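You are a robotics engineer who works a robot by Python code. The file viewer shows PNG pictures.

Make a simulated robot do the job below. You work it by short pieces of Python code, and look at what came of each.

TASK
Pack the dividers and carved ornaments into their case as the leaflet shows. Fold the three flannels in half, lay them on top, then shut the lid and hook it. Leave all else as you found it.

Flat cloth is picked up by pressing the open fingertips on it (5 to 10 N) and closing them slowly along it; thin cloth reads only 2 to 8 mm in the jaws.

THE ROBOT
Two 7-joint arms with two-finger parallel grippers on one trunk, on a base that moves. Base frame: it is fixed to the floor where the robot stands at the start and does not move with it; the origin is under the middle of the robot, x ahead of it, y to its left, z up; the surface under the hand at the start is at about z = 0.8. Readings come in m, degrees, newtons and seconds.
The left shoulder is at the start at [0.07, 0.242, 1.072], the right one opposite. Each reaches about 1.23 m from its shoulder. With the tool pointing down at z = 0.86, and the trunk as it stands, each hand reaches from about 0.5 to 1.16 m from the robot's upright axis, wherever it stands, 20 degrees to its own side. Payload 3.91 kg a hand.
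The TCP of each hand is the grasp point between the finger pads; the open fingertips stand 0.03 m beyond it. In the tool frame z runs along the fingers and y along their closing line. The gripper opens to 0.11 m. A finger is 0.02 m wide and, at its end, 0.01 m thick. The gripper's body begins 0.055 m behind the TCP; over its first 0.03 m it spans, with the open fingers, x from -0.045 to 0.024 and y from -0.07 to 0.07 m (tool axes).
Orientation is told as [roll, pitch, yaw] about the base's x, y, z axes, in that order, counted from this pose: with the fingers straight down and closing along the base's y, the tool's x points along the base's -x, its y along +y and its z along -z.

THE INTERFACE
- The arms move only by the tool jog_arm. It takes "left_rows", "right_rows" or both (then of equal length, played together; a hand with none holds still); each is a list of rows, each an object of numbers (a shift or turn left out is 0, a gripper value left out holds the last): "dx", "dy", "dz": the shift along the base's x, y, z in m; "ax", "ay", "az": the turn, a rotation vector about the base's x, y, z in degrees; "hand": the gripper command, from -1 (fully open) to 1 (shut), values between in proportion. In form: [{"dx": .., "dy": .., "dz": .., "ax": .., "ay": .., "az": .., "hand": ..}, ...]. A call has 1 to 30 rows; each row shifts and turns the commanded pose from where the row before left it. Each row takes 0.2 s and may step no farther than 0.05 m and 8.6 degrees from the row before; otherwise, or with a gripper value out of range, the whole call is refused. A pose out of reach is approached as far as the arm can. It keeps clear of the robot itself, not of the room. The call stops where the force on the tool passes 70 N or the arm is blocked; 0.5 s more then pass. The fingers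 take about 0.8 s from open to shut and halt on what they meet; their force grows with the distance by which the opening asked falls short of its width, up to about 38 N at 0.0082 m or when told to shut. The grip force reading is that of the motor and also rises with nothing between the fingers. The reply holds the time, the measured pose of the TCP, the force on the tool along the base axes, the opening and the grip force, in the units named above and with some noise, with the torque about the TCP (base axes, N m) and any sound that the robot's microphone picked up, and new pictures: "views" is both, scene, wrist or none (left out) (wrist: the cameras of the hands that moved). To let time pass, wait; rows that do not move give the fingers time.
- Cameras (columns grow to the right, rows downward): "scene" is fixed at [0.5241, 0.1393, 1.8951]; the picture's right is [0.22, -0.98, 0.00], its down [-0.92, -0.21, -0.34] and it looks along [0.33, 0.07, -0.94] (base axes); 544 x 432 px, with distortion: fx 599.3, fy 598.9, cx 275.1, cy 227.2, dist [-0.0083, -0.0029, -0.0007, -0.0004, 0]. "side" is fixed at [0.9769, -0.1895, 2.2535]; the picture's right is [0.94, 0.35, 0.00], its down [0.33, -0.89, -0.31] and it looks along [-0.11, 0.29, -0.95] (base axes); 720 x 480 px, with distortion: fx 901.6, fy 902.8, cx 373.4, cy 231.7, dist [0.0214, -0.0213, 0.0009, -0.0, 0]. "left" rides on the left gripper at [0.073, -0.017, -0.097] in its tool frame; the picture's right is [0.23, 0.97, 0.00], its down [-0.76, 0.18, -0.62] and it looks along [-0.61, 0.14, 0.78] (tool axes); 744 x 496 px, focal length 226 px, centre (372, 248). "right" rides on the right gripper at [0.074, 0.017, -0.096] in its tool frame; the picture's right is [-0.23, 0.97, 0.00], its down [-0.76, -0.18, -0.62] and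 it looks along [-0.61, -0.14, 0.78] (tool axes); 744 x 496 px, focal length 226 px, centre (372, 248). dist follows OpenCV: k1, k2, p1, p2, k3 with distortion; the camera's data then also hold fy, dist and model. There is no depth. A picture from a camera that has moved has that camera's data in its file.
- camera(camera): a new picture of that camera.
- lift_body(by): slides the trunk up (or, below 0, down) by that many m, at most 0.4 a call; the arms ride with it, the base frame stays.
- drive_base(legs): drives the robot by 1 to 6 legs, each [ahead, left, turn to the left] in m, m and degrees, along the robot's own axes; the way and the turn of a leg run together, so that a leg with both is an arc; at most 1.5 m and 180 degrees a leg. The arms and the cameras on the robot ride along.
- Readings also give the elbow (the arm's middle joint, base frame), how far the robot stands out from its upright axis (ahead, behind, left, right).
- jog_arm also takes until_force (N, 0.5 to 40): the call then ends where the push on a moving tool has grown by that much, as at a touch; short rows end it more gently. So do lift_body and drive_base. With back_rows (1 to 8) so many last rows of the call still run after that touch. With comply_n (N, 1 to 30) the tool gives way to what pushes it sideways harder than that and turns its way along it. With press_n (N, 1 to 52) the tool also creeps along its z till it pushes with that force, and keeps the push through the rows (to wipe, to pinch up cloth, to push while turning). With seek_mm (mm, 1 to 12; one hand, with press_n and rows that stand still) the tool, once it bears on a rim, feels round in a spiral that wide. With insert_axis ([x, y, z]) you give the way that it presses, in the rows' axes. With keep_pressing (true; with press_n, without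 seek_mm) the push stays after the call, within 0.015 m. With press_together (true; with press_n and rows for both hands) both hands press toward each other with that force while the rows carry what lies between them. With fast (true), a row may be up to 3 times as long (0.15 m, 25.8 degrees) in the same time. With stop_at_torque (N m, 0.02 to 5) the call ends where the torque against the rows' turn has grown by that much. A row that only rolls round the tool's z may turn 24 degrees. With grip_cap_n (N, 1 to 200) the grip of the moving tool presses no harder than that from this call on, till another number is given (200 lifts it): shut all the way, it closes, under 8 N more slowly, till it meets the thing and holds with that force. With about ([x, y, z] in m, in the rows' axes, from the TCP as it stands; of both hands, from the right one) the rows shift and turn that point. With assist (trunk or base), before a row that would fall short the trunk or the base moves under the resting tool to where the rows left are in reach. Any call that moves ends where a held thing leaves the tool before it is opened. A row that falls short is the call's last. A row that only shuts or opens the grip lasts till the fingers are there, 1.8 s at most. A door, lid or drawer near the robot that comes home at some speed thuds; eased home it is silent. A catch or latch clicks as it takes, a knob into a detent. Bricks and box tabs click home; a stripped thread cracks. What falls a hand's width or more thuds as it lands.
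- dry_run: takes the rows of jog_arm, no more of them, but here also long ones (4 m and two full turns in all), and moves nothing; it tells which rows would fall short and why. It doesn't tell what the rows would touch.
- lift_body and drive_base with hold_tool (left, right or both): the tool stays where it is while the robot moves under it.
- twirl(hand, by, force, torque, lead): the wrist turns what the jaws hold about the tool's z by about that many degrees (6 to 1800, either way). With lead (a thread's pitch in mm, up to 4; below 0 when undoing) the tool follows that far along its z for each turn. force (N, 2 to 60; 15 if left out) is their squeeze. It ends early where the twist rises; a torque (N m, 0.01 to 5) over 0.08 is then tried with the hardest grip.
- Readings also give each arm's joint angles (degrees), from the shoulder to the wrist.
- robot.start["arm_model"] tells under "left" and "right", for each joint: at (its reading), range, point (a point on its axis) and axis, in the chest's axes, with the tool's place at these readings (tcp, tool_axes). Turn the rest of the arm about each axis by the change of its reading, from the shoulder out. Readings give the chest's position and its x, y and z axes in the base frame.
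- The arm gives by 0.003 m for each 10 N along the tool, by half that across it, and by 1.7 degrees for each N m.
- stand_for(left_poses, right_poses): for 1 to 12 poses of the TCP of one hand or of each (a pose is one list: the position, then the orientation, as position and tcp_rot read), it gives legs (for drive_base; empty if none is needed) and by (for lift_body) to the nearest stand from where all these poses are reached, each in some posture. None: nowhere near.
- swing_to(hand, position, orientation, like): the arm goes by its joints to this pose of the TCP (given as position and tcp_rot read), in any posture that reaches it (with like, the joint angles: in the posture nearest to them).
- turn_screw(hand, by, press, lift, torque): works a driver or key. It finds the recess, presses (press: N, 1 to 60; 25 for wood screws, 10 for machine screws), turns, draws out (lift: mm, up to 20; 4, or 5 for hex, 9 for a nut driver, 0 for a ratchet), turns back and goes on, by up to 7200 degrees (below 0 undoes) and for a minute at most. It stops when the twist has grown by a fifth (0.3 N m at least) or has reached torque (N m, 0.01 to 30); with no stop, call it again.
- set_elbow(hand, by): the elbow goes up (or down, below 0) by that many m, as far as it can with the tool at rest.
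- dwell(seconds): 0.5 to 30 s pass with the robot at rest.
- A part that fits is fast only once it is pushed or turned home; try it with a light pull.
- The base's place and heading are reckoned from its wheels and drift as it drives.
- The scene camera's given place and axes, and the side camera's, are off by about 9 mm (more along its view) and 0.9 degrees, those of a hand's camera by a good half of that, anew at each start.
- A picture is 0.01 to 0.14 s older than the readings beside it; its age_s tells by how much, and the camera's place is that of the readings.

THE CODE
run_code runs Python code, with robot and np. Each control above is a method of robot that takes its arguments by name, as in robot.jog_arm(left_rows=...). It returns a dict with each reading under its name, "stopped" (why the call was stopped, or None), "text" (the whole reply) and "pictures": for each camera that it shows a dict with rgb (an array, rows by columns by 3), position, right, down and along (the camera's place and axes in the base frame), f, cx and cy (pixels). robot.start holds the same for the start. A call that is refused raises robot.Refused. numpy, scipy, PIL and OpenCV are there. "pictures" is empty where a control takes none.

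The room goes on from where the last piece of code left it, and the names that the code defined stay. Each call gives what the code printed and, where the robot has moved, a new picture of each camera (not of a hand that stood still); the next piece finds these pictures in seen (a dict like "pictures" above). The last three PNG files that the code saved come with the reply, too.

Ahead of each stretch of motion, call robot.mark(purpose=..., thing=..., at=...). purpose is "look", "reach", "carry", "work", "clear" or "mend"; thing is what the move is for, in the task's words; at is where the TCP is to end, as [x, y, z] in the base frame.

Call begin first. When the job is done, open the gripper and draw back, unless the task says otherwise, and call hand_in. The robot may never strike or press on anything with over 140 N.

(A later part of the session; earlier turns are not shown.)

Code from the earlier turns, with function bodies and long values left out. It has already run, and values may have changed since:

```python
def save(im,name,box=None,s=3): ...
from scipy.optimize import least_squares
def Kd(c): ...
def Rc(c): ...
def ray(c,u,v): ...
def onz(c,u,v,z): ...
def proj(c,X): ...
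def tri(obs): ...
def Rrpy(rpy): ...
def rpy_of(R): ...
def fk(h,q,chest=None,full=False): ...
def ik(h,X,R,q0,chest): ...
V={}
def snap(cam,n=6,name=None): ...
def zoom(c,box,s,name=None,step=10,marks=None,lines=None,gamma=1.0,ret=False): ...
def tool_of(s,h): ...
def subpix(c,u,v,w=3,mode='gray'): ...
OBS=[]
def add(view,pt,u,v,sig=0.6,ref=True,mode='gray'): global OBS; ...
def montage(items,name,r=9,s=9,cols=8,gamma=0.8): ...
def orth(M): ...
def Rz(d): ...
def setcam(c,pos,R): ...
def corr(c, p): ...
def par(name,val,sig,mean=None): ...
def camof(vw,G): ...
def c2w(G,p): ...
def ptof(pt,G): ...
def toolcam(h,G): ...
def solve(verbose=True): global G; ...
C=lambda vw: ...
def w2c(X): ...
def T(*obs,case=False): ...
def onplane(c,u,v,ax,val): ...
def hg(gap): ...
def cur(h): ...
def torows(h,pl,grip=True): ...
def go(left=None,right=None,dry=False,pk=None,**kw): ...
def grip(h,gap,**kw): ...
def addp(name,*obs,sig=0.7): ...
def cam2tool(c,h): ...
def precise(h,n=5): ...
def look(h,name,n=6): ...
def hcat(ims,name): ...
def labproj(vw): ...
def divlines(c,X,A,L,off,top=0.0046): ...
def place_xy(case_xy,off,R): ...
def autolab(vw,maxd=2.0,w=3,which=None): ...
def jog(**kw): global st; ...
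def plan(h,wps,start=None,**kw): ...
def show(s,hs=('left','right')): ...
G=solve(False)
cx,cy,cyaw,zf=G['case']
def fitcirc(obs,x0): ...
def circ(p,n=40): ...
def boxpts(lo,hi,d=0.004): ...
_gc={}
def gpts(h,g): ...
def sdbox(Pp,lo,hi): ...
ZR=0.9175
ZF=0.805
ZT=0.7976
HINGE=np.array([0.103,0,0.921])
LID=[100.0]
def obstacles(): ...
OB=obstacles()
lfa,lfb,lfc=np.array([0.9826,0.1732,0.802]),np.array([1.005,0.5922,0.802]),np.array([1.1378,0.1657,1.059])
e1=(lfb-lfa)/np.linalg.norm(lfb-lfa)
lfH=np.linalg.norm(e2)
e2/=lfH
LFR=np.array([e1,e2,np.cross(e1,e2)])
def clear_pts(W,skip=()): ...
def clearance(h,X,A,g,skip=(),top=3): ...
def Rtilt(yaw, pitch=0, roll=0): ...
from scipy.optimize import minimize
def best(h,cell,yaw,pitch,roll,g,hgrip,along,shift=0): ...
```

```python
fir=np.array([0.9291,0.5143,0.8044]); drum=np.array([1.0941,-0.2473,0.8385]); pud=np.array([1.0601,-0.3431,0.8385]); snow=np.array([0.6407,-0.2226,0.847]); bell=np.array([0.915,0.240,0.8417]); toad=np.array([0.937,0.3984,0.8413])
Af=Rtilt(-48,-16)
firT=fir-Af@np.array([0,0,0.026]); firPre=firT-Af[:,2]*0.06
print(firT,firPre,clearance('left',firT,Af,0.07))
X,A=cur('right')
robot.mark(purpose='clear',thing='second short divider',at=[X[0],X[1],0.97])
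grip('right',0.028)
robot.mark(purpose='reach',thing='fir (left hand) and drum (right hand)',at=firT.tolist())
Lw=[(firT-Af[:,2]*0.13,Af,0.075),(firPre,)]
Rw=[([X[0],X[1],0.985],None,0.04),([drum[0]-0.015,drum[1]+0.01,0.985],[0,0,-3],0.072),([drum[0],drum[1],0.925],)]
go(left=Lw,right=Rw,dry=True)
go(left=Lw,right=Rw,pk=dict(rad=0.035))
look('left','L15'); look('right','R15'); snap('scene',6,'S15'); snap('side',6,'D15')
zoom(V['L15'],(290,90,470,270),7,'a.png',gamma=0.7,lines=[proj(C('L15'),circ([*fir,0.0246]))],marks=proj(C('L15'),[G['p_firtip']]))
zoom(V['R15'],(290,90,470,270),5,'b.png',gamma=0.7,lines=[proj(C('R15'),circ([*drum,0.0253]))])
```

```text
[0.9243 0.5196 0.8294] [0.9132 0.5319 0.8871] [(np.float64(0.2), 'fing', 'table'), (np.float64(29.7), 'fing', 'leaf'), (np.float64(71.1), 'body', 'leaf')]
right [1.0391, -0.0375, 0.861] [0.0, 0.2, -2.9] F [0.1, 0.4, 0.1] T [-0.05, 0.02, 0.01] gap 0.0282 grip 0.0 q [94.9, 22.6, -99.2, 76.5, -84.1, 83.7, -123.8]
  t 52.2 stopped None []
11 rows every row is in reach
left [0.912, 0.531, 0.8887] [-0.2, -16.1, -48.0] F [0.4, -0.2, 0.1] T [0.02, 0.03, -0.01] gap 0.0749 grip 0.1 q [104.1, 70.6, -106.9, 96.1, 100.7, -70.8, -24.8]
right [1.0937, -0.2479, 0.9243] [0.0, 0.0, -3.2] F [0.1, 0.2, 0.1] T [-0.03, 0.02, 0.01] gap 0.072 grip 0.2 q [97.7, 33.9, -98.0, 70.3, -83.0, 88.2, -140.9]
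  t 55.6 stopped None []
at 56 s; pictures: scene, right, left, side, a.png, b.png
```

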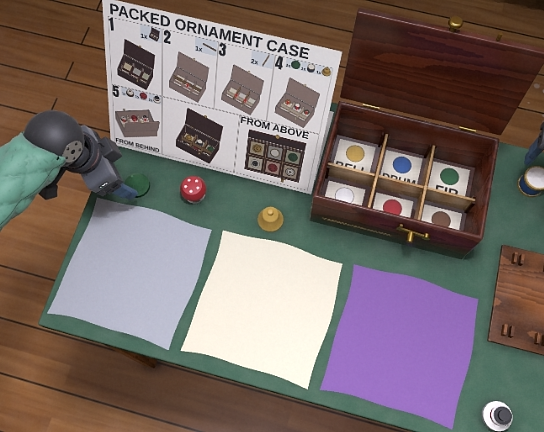

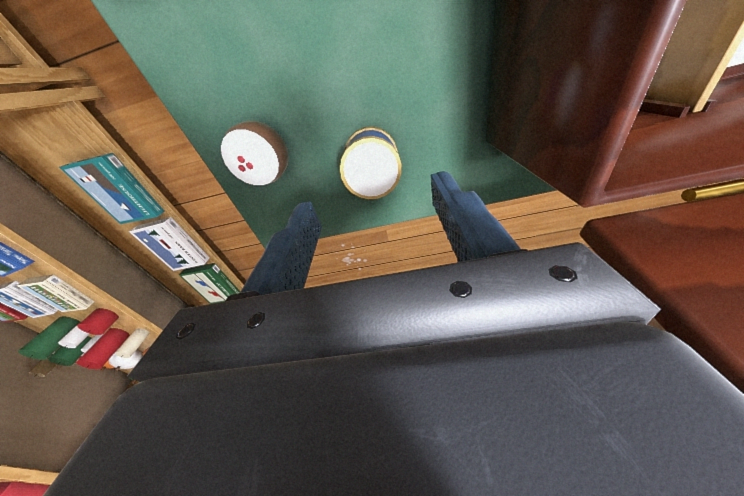

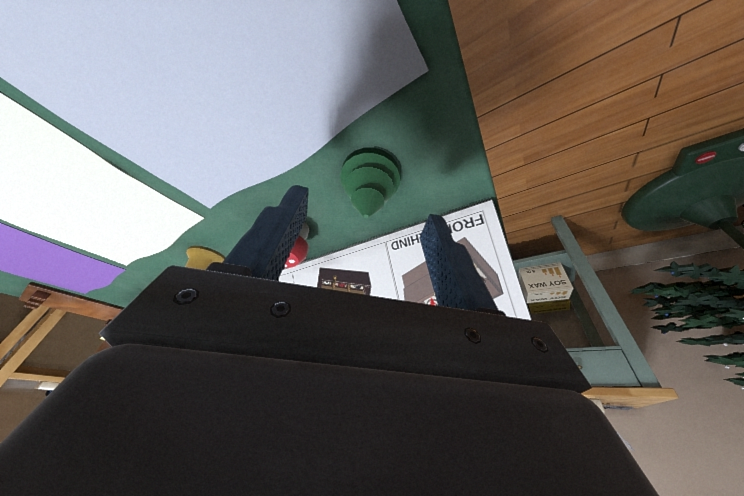

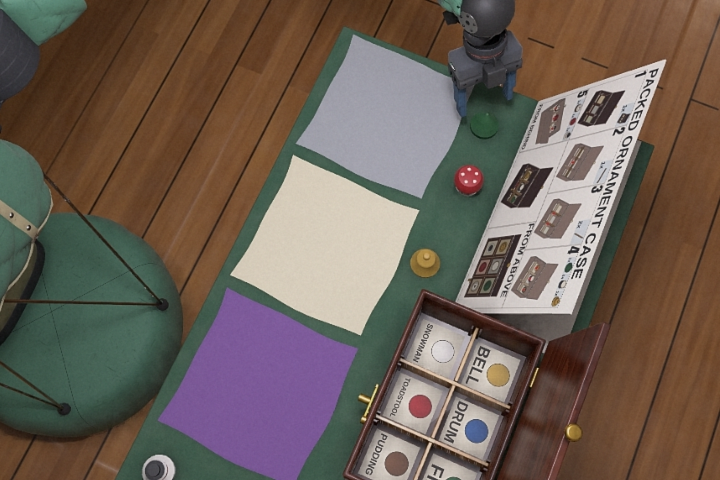

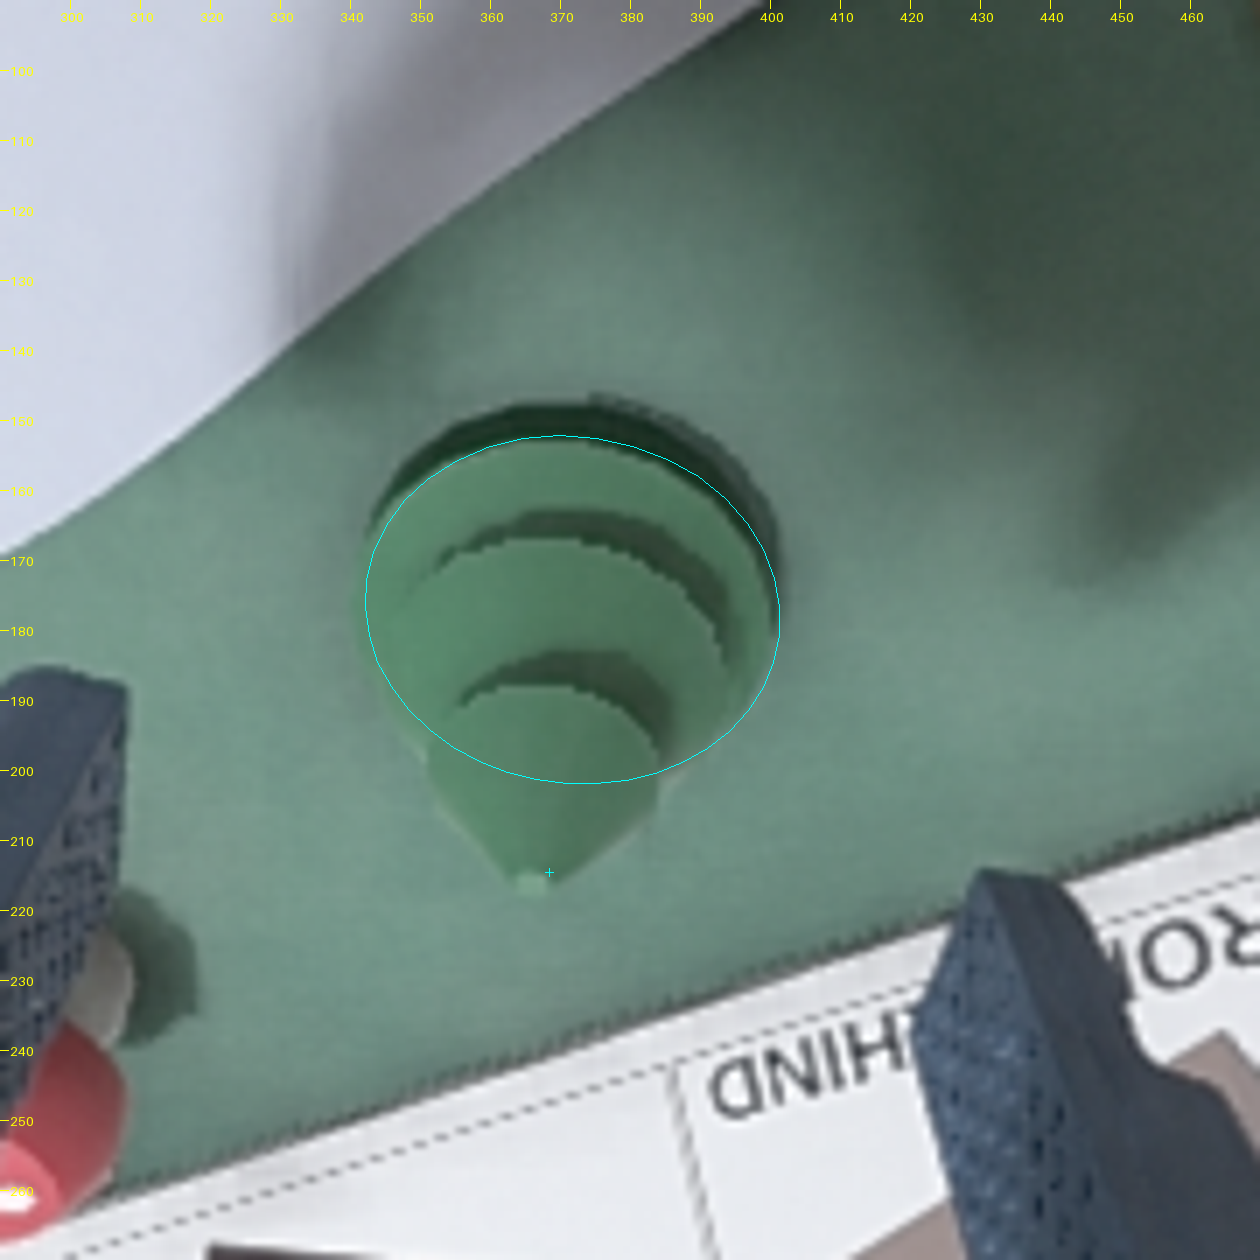

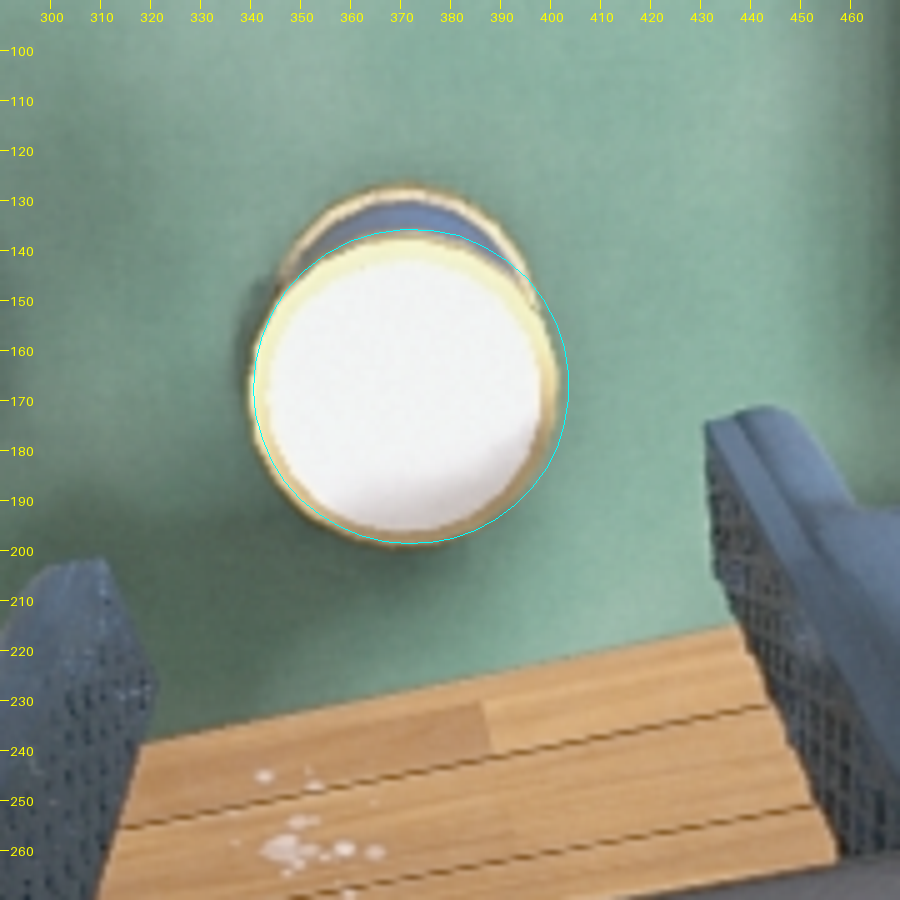

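```python
add('L15',('tab','gFL'),428,70,0.7); add('L15',('tab','gFR'),209,207,0.7); add('L15',('tab','cFL'),204,218,0.7)
addp('firtip',('L15',365.7,216))
add('R13',('lab',1,1,1,1),529.98,158.23,0.5,ref=False)
montage([(o[0],o[1][1],o[2],o[3]) for o in OBS if o[0]=='L15'],'a.png',cols=4)
G=solve(False); print(G['left'],G['zt'],G['p_firtip'],G['p_belltop'],G['p_toadtop'],G['case'])
print('fir skirt',fitcirc({'D1':[(470.3,124),(484,137),(498,125),(484,112)],'S0':[(124.5,185),(136.5,196),(149.3,184),(138,173)],'L15':[(342,172),(350,159),(368,152.6),(388,158.5),(399.5,175)]},[0.93,0.515,0.807,0.024]))
p=G['p_firtip']
for nm,pts in (('t1',[(342,172),(350,159),(368,152.6),(388,158.5),(399.5,175)]),('t2',[(353,171.5),(368,166.5),(385,173),(393,184)]),('t3',[(355.5,191),(366,187.6),(378,191),(384,199)])):
    s=least_squares(lambda q:[(np.hypot(*(onz(C('L15'),a,b,q[0])[:2]-p[:2]))-q[1])*1000 for a,b in pts],[0.82,0.02],x_scale=0.001); print(nm,s.x,s.fun)
print('drum',fitcirc({'R15':[(339.7,167),(370,137.3),(401.8,167),(371,199.3),(348.5,190)],'R13':[(210.7,230),(225,220.5),(251.8,240),(238,251.2),(220,244),(243,227)]},[1.09,-0.24,0.835,0.025]))
```

```text
[ 0.0025  0.0014  0.003  -0.2511  0.0549  0.1026] [0.7985] [0.9284 0.5137 0.8459] [0.9148 0.2396 0.8423] [0.9366 0.3973 0.8419] [ 1.022   0.0105 -3.1178  0.8053]
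fir skirt (array([0.9288, 0.5139, 0.8043, 0.0244]), np.float64(0.34))
t1 [0.8036 0.0241] [-0.3458 -0.2778 -0.0047  0.0958  0.5325]
t2 [0.8147 0.0194] [-0.248   0.3414 -0.2647  0.1712]
t3 [0.83   0.0128] [-0.0611  0.0132  0.0219  0.026 ]
drum (array([ 1.095 , -0.2489,  0.8374,  0.0252]), np.float64(0.28))
at 56 s; pictures: a.png
```

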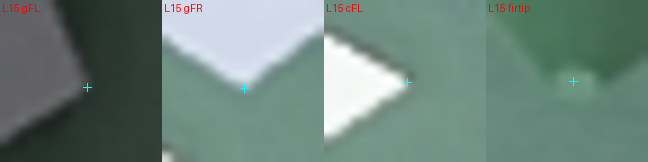

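```python
fir=np.array([0.9286,0.5138,0.804]); drum=np.array([1.0949,-0.2487,0.838])
firT=fir-Af@np.array([0.004,0,0.0255])
robot.mark(purpose='reach',thing='fir',at=firT.tolist())
go(left=[(firT-Af[:,2]*0.012,Af,0.064)],pk=dict(step=0.025))
go(left=[(firT-[0,0,0.001],Af)],pk=dict(step=0.005),until_force=2.5)
X,A=cur('left'); print('lowest corner',(X+A@np.array([0.01,0,0.03])), 'fir in tool',A.T@(fir-X))
look('left','L16')
```

```text
left [0.9231, 0.5175, 0.8432] [0.1, -16.3, -48.0] F [0.5, -0.5, 0.4] T [0.07, 0.05, 0.0] gap 0.065 grip 0.0 q [101.2, 68.8, -108.5, 95.4, 99.6, -66.2, -24.3]
  t 56.8 stopped None []
left [0.9255, 0.5155, 0.8307] [0.0, -16.3, -48.1] F [0.2, -0.6, 0.2] T [0.07, 0.01, 0.02] gap 0.065 grip 0.1 q [100.0, 68.4, -108.3, 95.0, 99.2, -65.3, -24.3]
  t 58.4 stopped stopped in row 4 (left hand): the force on the tool changed by as much as was asked; the commanded pose now lies on the row's line, as far along as the tool got []
lowest corner [0.9247 0.5164 0.7991] fir in tool [0.0043 0.0012 0.0266]
at 58 s; pictures: scene, left, side
```

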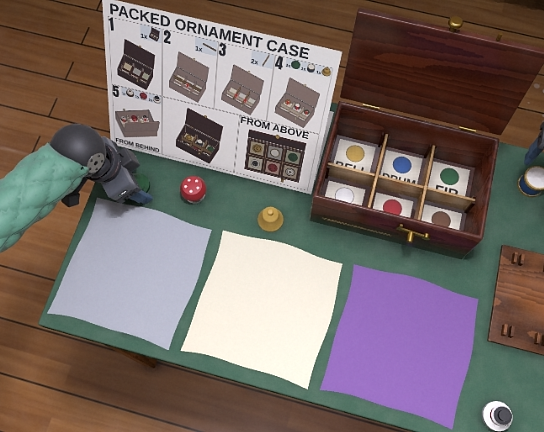

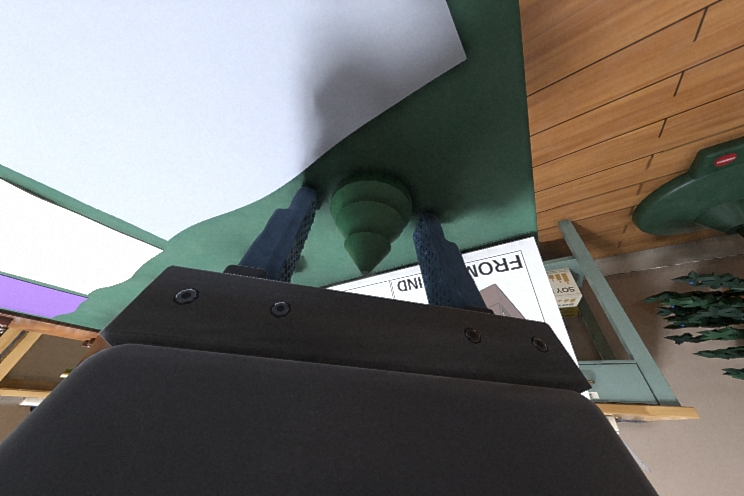

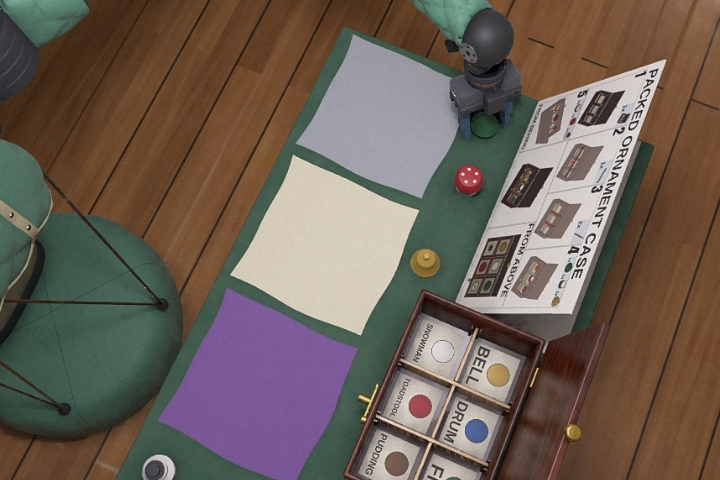

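```python
grip('left',0.0,grip_cap_n=14)
look('left','L17')
hcat([zoom(V['L16'],(290,150,460,290),4.5,gamma=0.55,ret=True),zoom(V['L17'],(290,150,460,290),4.5,gamma=0.55,ret=True)],'a.png')
```

```text
left [0.9262, 0.5157, 0.8308] [-0.2, -16.0, -48.0] F [0.3, -0.8, 0.2] T [0.1, 0.02, 0.01] gap 0.0486 grip 11.5 q [99.9, 68.3, -108.2, 94.7, 99.5, -65.6, -24.5]
  t 60.3 stopped None []
at 60 s; pictures: scene, left, side, a.png
```

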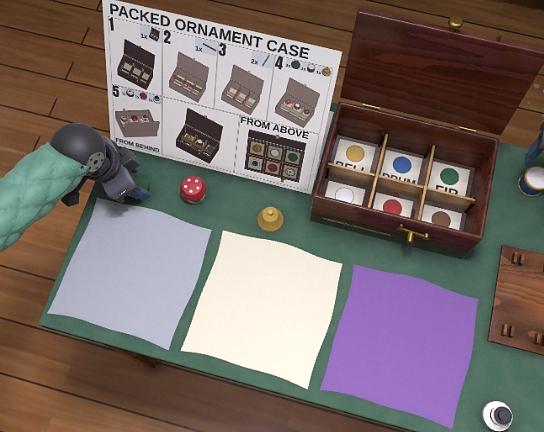

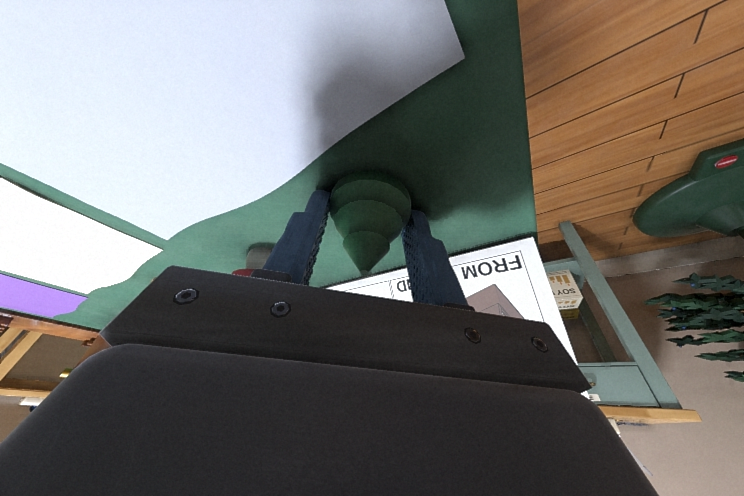

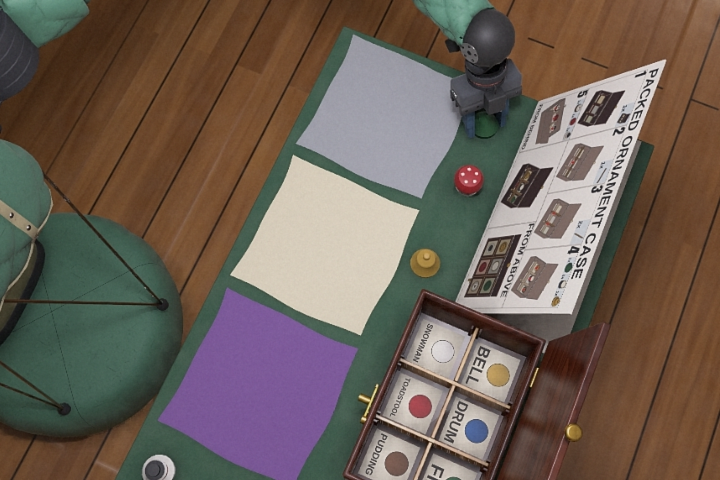

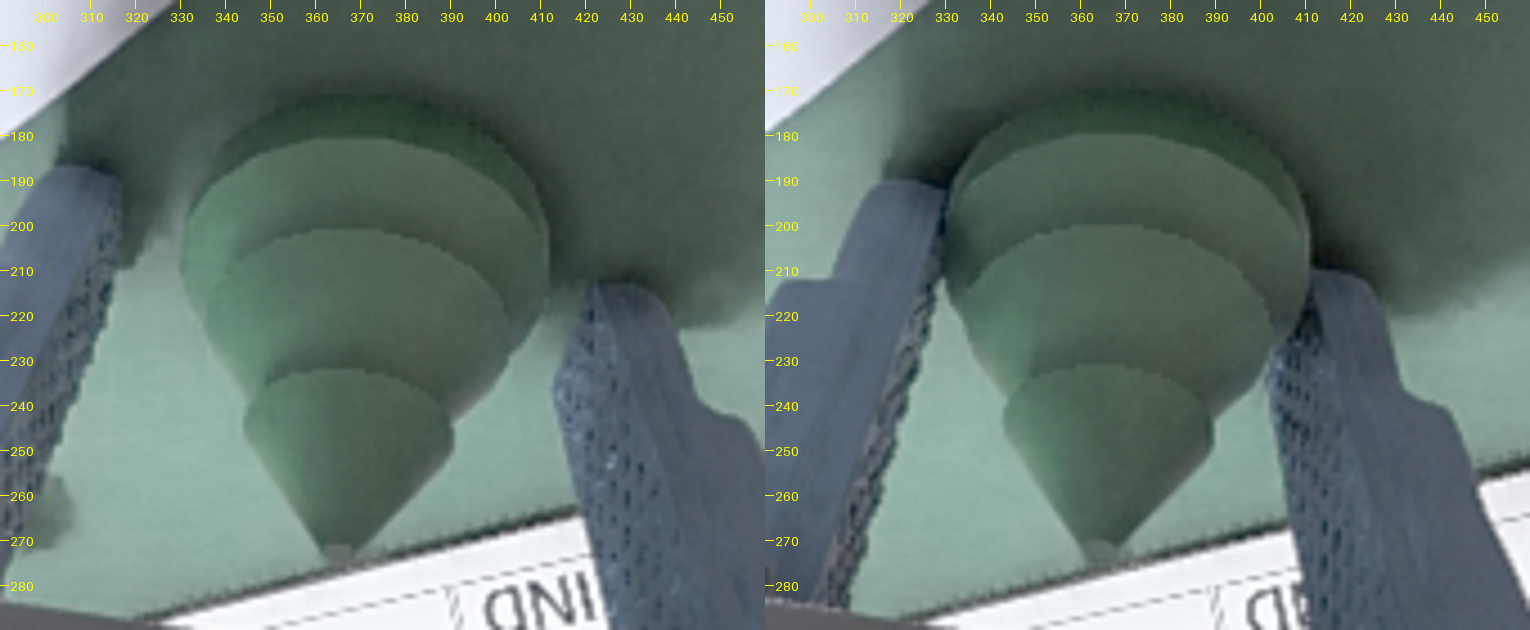

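```python
cx,cy,cyaw,zf=G['case']; ZF=0.806; ZT=0.7985; OB=obstacles()
X,A=cur('left'); fo=A.T@(fir-X); fo[1]=0; print(fo)
d,c1,c2=best('left',(0.048,-0.096),-45,-16,0,0.054,0.0055,fo[2],fo[0]); print(d,c1,c2)
Ap=Rtilt(cyaw-45,-16)
firP=c2w(G,[0.048+d[0]*0.001,-0.096+d[1]*0.001,ZF+0.0055])-Ap@fo; print(firP)
robot.mark(purpose='carry',thing='fir',at=firP.tolist())
Lw=[(X+[-0.01,-0.01,0.17],),([0.97,0.12,1.01],),([firP[0],firP[1],1.0],Ap),([firP[0],firP[1],0.925],)]
Rw=[([drum[0],drum[1],0.8555],[0,0,-3],0.066)]
go(left=Lw,right=Rw,dry=True,pk=dict(rad=[0.07,0.08,0.035]))
go(left=Lw,right=Rw,pk=dict(rad=[0.07,0.08,0.035]))
look('left','L18'); snap('scene',6,'S18')
for l,p,e in autolab('L18',3): print(l,p,e)
zoom(V['L18'],(200,0,560,300),4,'a.png',gamma=0.6,marks=labproj('L18'))
```

```text
[0.0046 0.     0.0269]
[ 1.3 -0.3] [(np.float64(3.0), 'fing', 'd2'), (np.float64(3.0), 'fing', 'dL'), (np.float64(3.1), 'body', 'wB')] [(np.float64(1.0), 'fing', 'floor')]
[ 1.064  -0.0862  0.8386]
22 rows every row is in reach
left [1.0641, -0.0853, 0.9254] [0.0, -15.7, -48.0] F [0.1, -0.5, 0.0] T [0.06, 0.0, 0.02] gap 0.0486 grip 11.6 q [101.1, 15.2, -102.9, 73.8, 100.1, -67.7, 9.3]
right [1.0932, -0.2501, 0.8558] [0.0, 0.2, -3.2] F [0.0, 0.3, -0.2] T [-0.04, 0.0, 0.01] gap 0.0659 grip 0.0 q [94.1, 34.0, -99.0, 70.9, -84.9, 84.4, -140.4]
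  t 65.9 stopped None []
('lab', 1, -1, 1, 1) [432.2966 148.0215] [-1.3851 -0.3337]
('lab', -1, -1, 1, -1) [292.0517  90.9363] [-1.1564  0.6286]
at 66 s; pictures: scene, right, left, side, a.png
```

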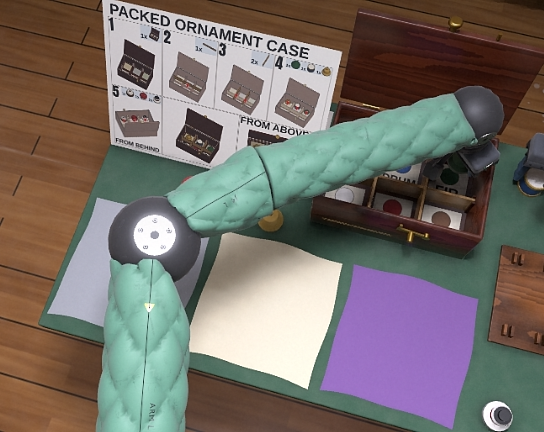

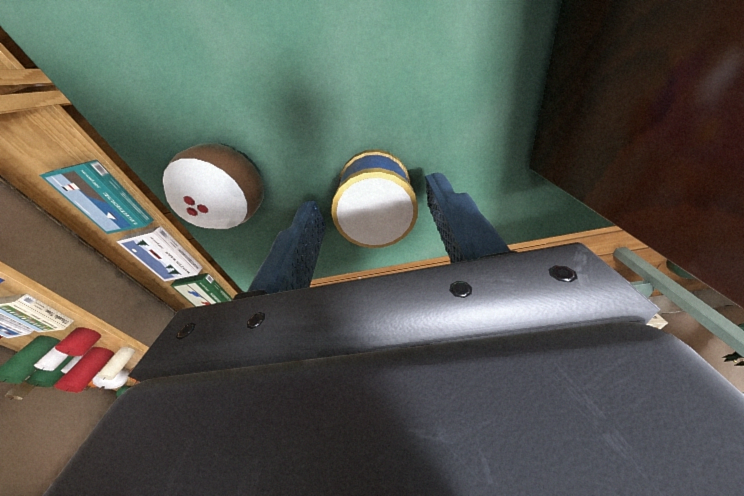

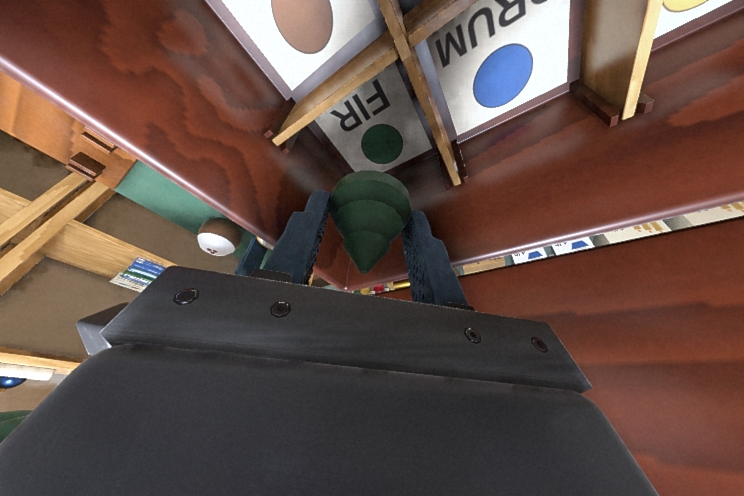

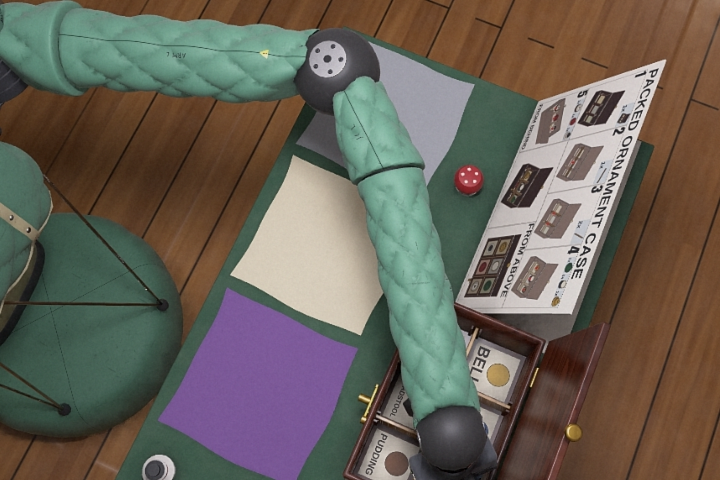

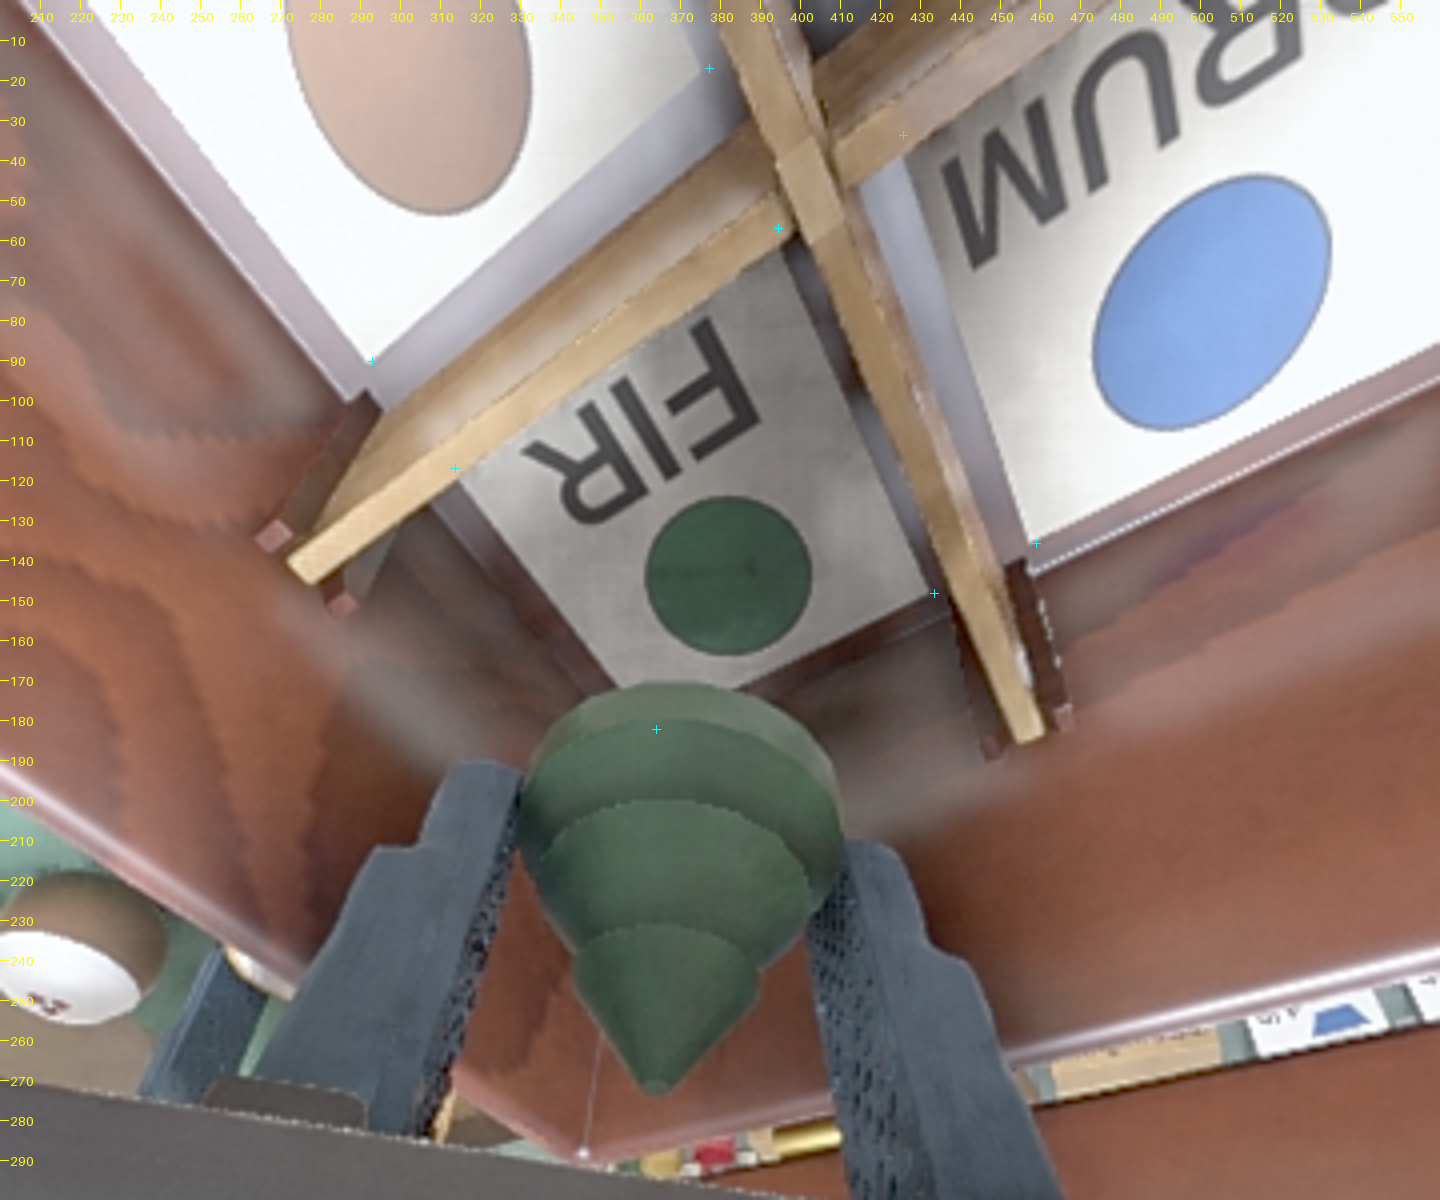

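```python
t=firP+[-0.0005,-0.001,0]
go(left=[([t[0],t[1],0.915],Ap),(t-[0,0,0.003],)],pk=dict(step=0.01,rad=0.003),until_force=3)
look('left','L19'); X,A=cur('left'); print(w2c(X+A@fo))
```

```text
left [1.0636, -0.0863, 0.8636] [0.2, -15.7, -48.0] F [-0.1, -0.6, 0.8] T [0.09, -0.04, 0.02] gap 0.0486 grip 11.2 q [97.6, 15.0, -104.2, 74.0, 97.0, -64.5, 10.2]
  t 69.3 stopped stopped in row 9 (left hand): the force on the tool changed by as much as was asked; the commanded pose now lies on the row's line, as far along as the tool got []
[ 0.0488 -0.0965  0.8367]
at 69 s; pictures: scene, left, side
```

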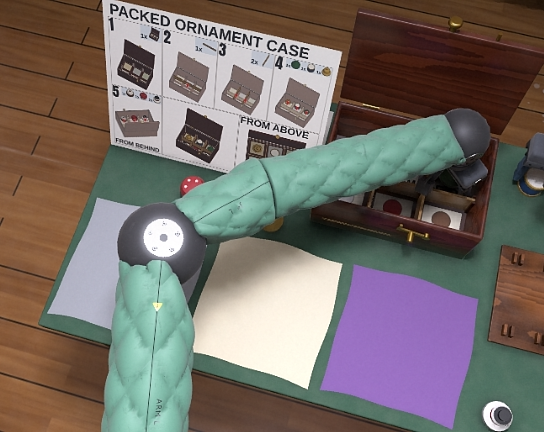

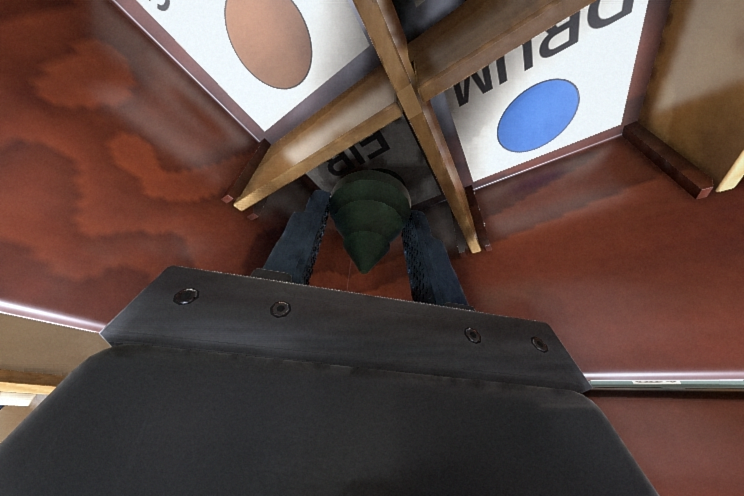

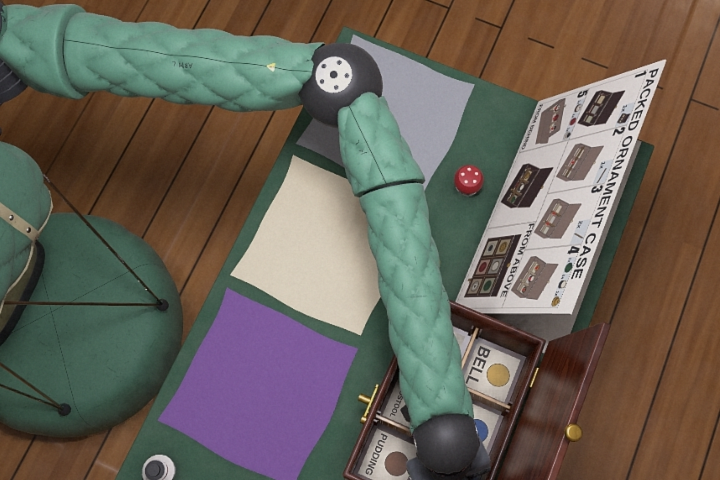

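```python
def boxlines(c,X,A,lo,hi):
    o=[]
    cs=np.array([[x,y,z] for x in(lo[0],hi[0]) for y in(lo[1],hi[1]) for z in(lo[2],hi[2])])
    for i in range(8):
        for j in range(i+1,8):
            if bin(i^j).count('1')==1: o.append(proj(c,X+cs[[i,j]]@A.T))
    return o
X1,A1=V['L1']['tool']
def glines(c,X,A,g):
    return boxlines(c,X,A,[-.024,-.052,-.10],[.024,.052,-.055])+boxlines(c,X,A,[-.01,-g/2-.01,0],[.01,-g/2,.03])+boxlines(c,X,A,[-.01,g/2,0],[.01,g/2+.01,.03])
hcat([zoom(V['D1'],(320,60,410,170),8,gamma=0.6,ret=True,lines=glines(C('D1'),X1,A1,0.11)),zoom(V['S1'],(130,165,245,250),8,gamma=0.6,ret=True,lines=glines(C('S1'),X1,A1,0.11))],'a.png')
X1,A1=V['L15']['tool']
hcat([zoom(V['D15'],(440,20,530,125),8,gamma=0.6,ret=True,lines=glines(C('D15'),X1,A1,0.075)),zoom(V['S15'],(60,125,150,210),8,gamma=0.6,ret=True,lines=glines(C('S15'),X1,A1,0.075))],'b.png')
snap('scene',8,'S19'); snap('side',8,'D19'); X1,A1=cur('left')
hcat([zoom(V['S19'],(420,120,510,210),8,gamma=0.5,ret=True,lines=glines(C('S19'),X1,A1,0.049)),zoom(V['D19'],(430,420,520,480),8,gamma=0.5,ret=True,lines=glines(C('D19'),X1,A1,0.049))],'c.png')
print(clearance('left',X1,A1,0.049,top=6))
```

```text
[(np.float64(7.1), 'body', 'wB'), (np.float64(7.5), 'body', 'wR'), (np.float64(9.3), 'fing', 'dL'), (np.float64(9.3), 'fing', 'wB'), (np.float64(10.1), 'fing', 'd2'), (np.float64(10.8), 'body', 'lid')]
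at 69 s; pictures: a.png, b.png, c.png
```

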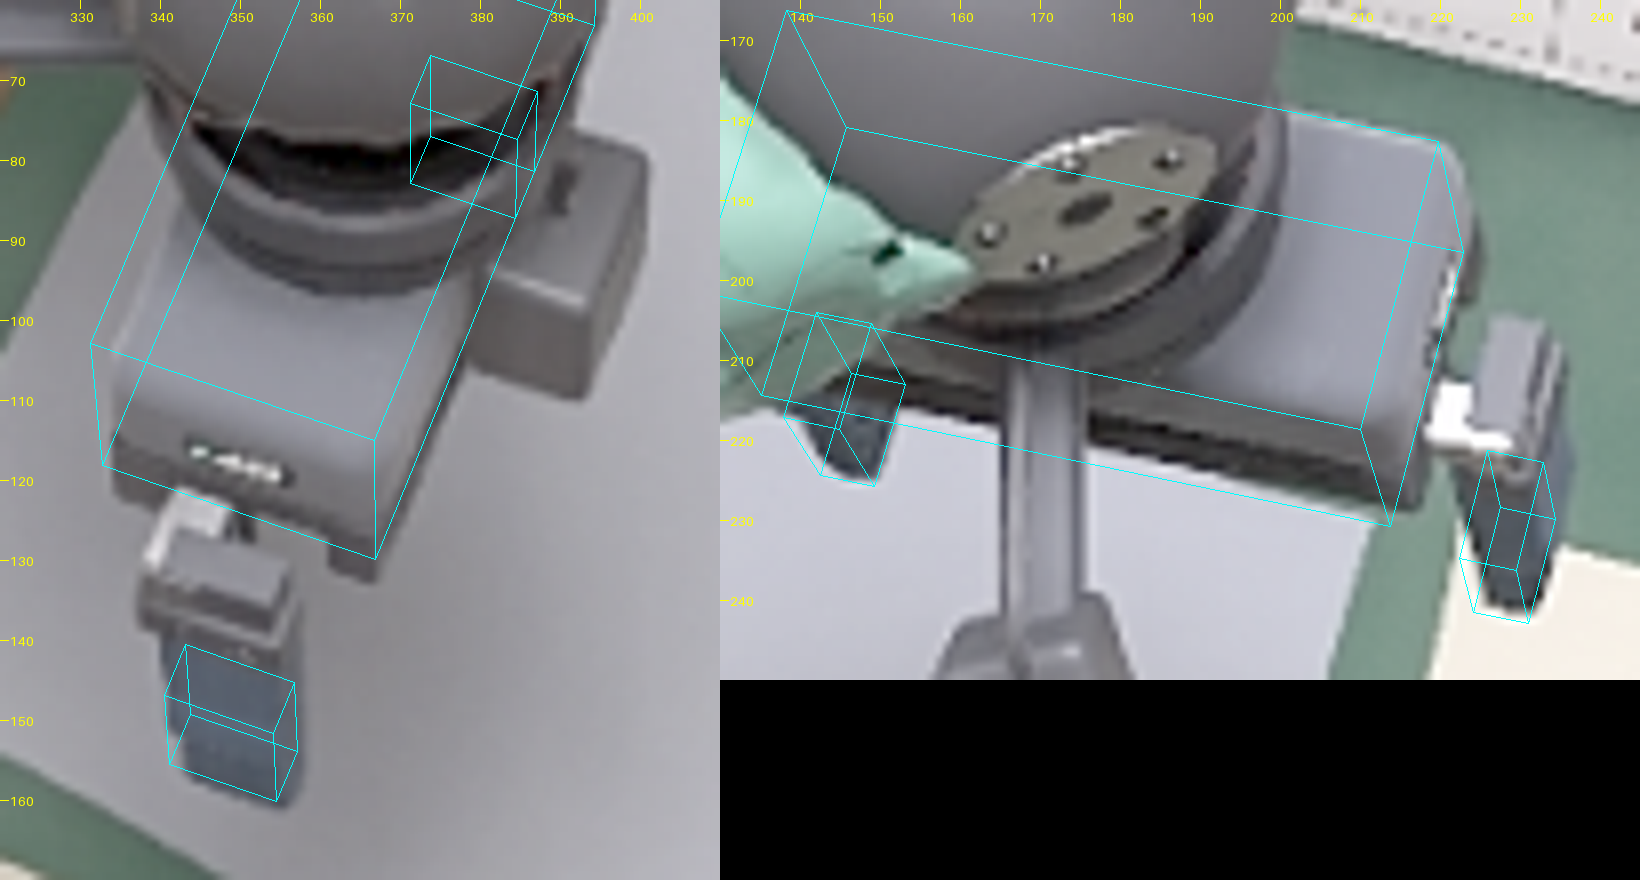

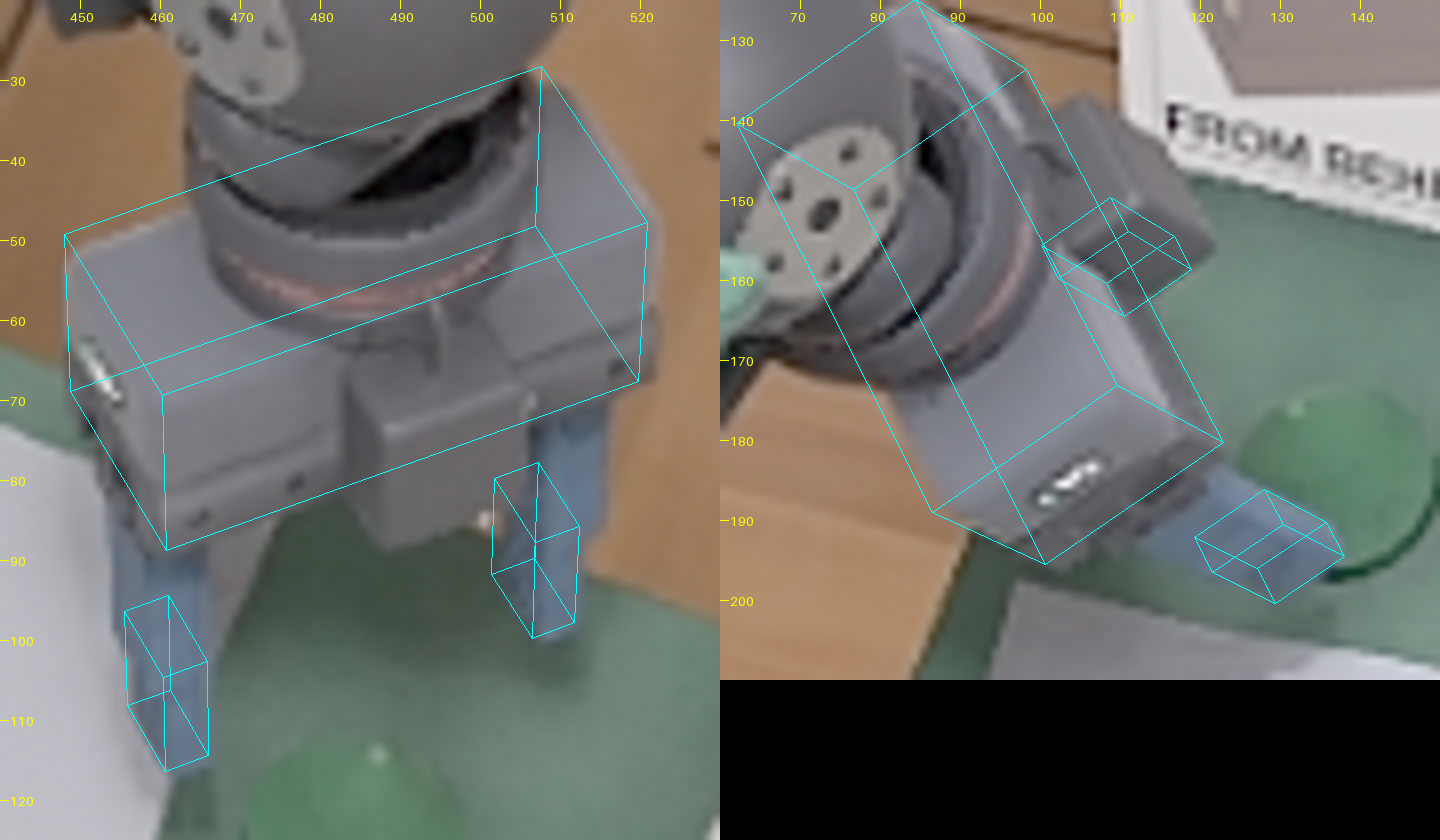

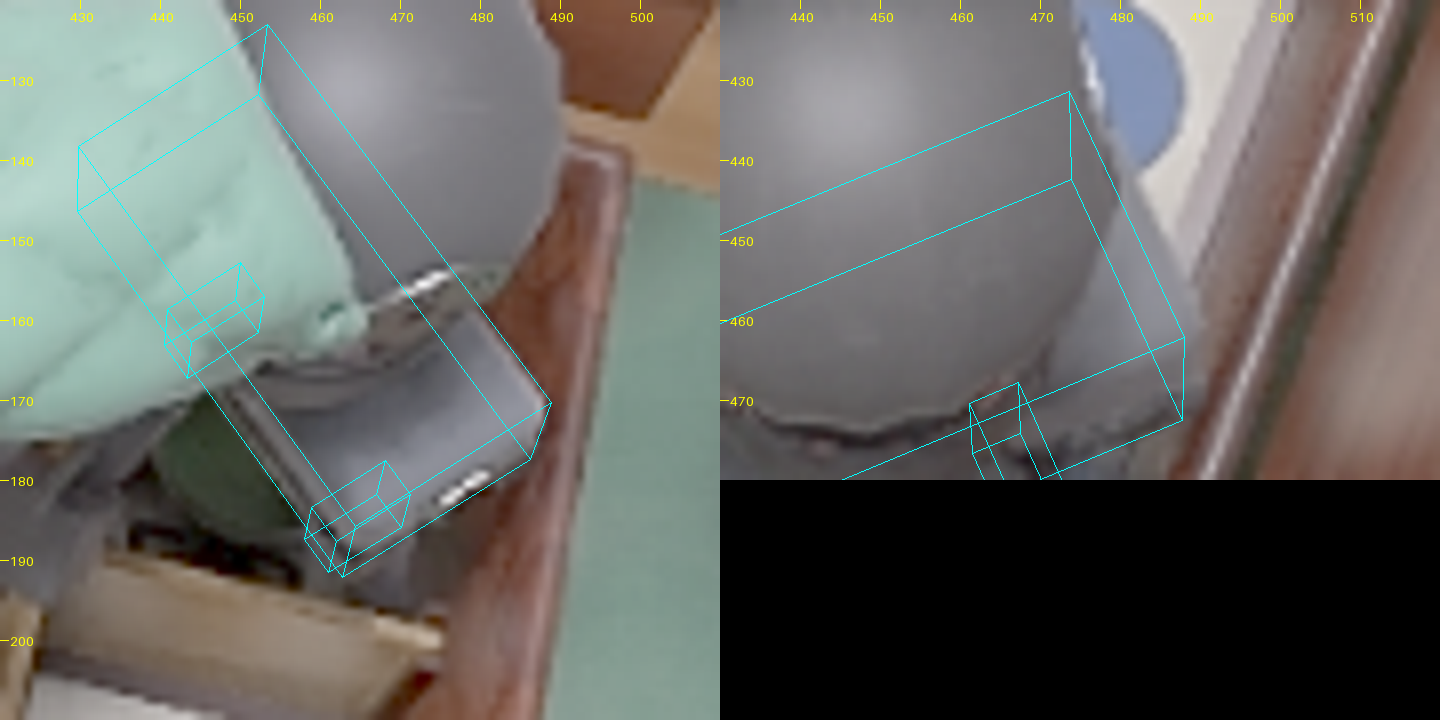

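```python
def gpts(h,g):
    key=(h,round(g,3),2)
    if key in _gc: return _gc[key]
    o={}
    f=np.vstack([boxpts([-.01,g/2,0.002],[.01,g/2+.010,.03],.003),boxpts([-.011,g/2,-.066],[.011,g/2+.0148,0.002],.003)])
    o['fing']=np.vstack([f,f*[1,-1,1]])
    o['body']=boxpts([-.0242,-.0565,-.10],[.0242,.0565,-.055])
    o['conn']=boxpts([-.045,-.018,-.095],[-.024,.018,-.055])
    s=1 if h=='right' else -1
    c=np.array([0.081,s*0.019,-0.107]); sp=np.random.RandomState(0).randn(300,3); sp/=np.linalg.norm(sp,axis=1)[:,None]
    o['cam']=c+sp*0.024
    o['wrist']=np.vstack([sp*0.046+[0,0,-.19],sp*0.042+[0,0,-.145]])
    _gc[key]=o; return o
OB['wB']=([.092,-.151,ZT],[.101,.151,0.9185]); OB['wF']=([-.101,-.151,ZT],[-.092,.151,0.9185]); OB['wL']=([-.101,.142,ZT],[.101,.151,0.9185]); OB['wR']=([-.101,-.151,ZT],[.101,-.142,0.9185])
def fmt(c): return [(float(a),b,d) for a,b,d in c]
X,A=cur('left'); print(fmt(clearance('left',X,A,0.049,top=4)))
for yaw in(-45,-43):
  for pitch in(-16,-18,-20):
    d,c1,c2=best('left',(0.048,-0.096),yaw,pitch,0,0.052,0.0055,fo[2],fo[0]); print(yaw,pitch,d,fmt(c1))
```

```text
[(4.6, 'body', 'wB'), (4.8, 'body', 'wR'), (7.9, 'body', 'lid'), (8.3, 'fing', 'wB')]
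-45 -16 [-1.  0.] [(1.4, 'body', 'wB'), (1.4, 'fing', 'dL'), (2.4, 'body', 'wR')]
-45 -18 [0.6 0. ] [(1.9, 'body', 'wB'), (1.9, 'fing', 'dL'), (2.2, 'fing', 'd2')]
-45 -20 [ 2.2 -1.2] [(2.4, 'fing', 'd2'), (2.4, 'fing', 'dL'), (2.5, 'body', 'wB')]
-43 -16 [-0.2  0.8] [(2.0, 'body', 'wB'), (2.0, 'body', 'wR'), (2.1, 'fing', 'd2')]
-43 -18 [ 0.9 -0.8] [(2.5, 'body', 'wR'), (2.5, 'fing', 'd2'), (2.7, 'fing', 'dL')]
-43 -20 [ 2.5 -2.3] [(2.9, 'fing', 'd2'), (2.9, 'fing', 'dL'), (3.1, 'body', 'wR')]
at 69 s; pictures: none, as the robot has not moved
```

```python
Ap=Rtilt(cyaw-43,-20)
firP=c2w(G,[0.048+0.0018,-0.096-0.0025,ZF+0.0055])-Ap@fo; print(firP,cur('left')[0])
go(left=[([firP[0],firP[1],0.8635],Ap),(firP-[0,0,0.002],)],pk=dict(step=0.006,astep=3,rad=0.001),until_force=3)
look('left','L20'); X,A=cur('left'); print(w2c(X+A@fo),fmt(clearance('left',X,A,0.049,top=6)))
```

```text
[ 1.063  -0.0871  0.8384] [ 1.0635 -0.0865  0.8638]
left [1.0634, -0.0873, 0.8386] [-0.1, -19.8, -46.0] F [0.4, -0.7, 0.4] T [0.09, 0.0, 0.02] gap 0.0486 grip 11.5 q [95.7, 16.2, -104.1, 76.1, 93.1, -59.5, 14.1]
  t 71.7 stopped stopped in row 8 (left hand): the force on the tool changed by as much as was asked; the commanded pose now lies on the row's line, as far along as the tool got []
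[ 0.0499 -0.0987  0.8121] [(1.4, 'fing', 'floor'), (2.4, 'body', 'wR'), (3.7, 'fing', 'dL'), (4.1, 'body', 'wB'), (4.6, 'fing', 'd2'), (7.8, 'fing', 'wB')]
at 72 s; pictures: scene, left, side
```

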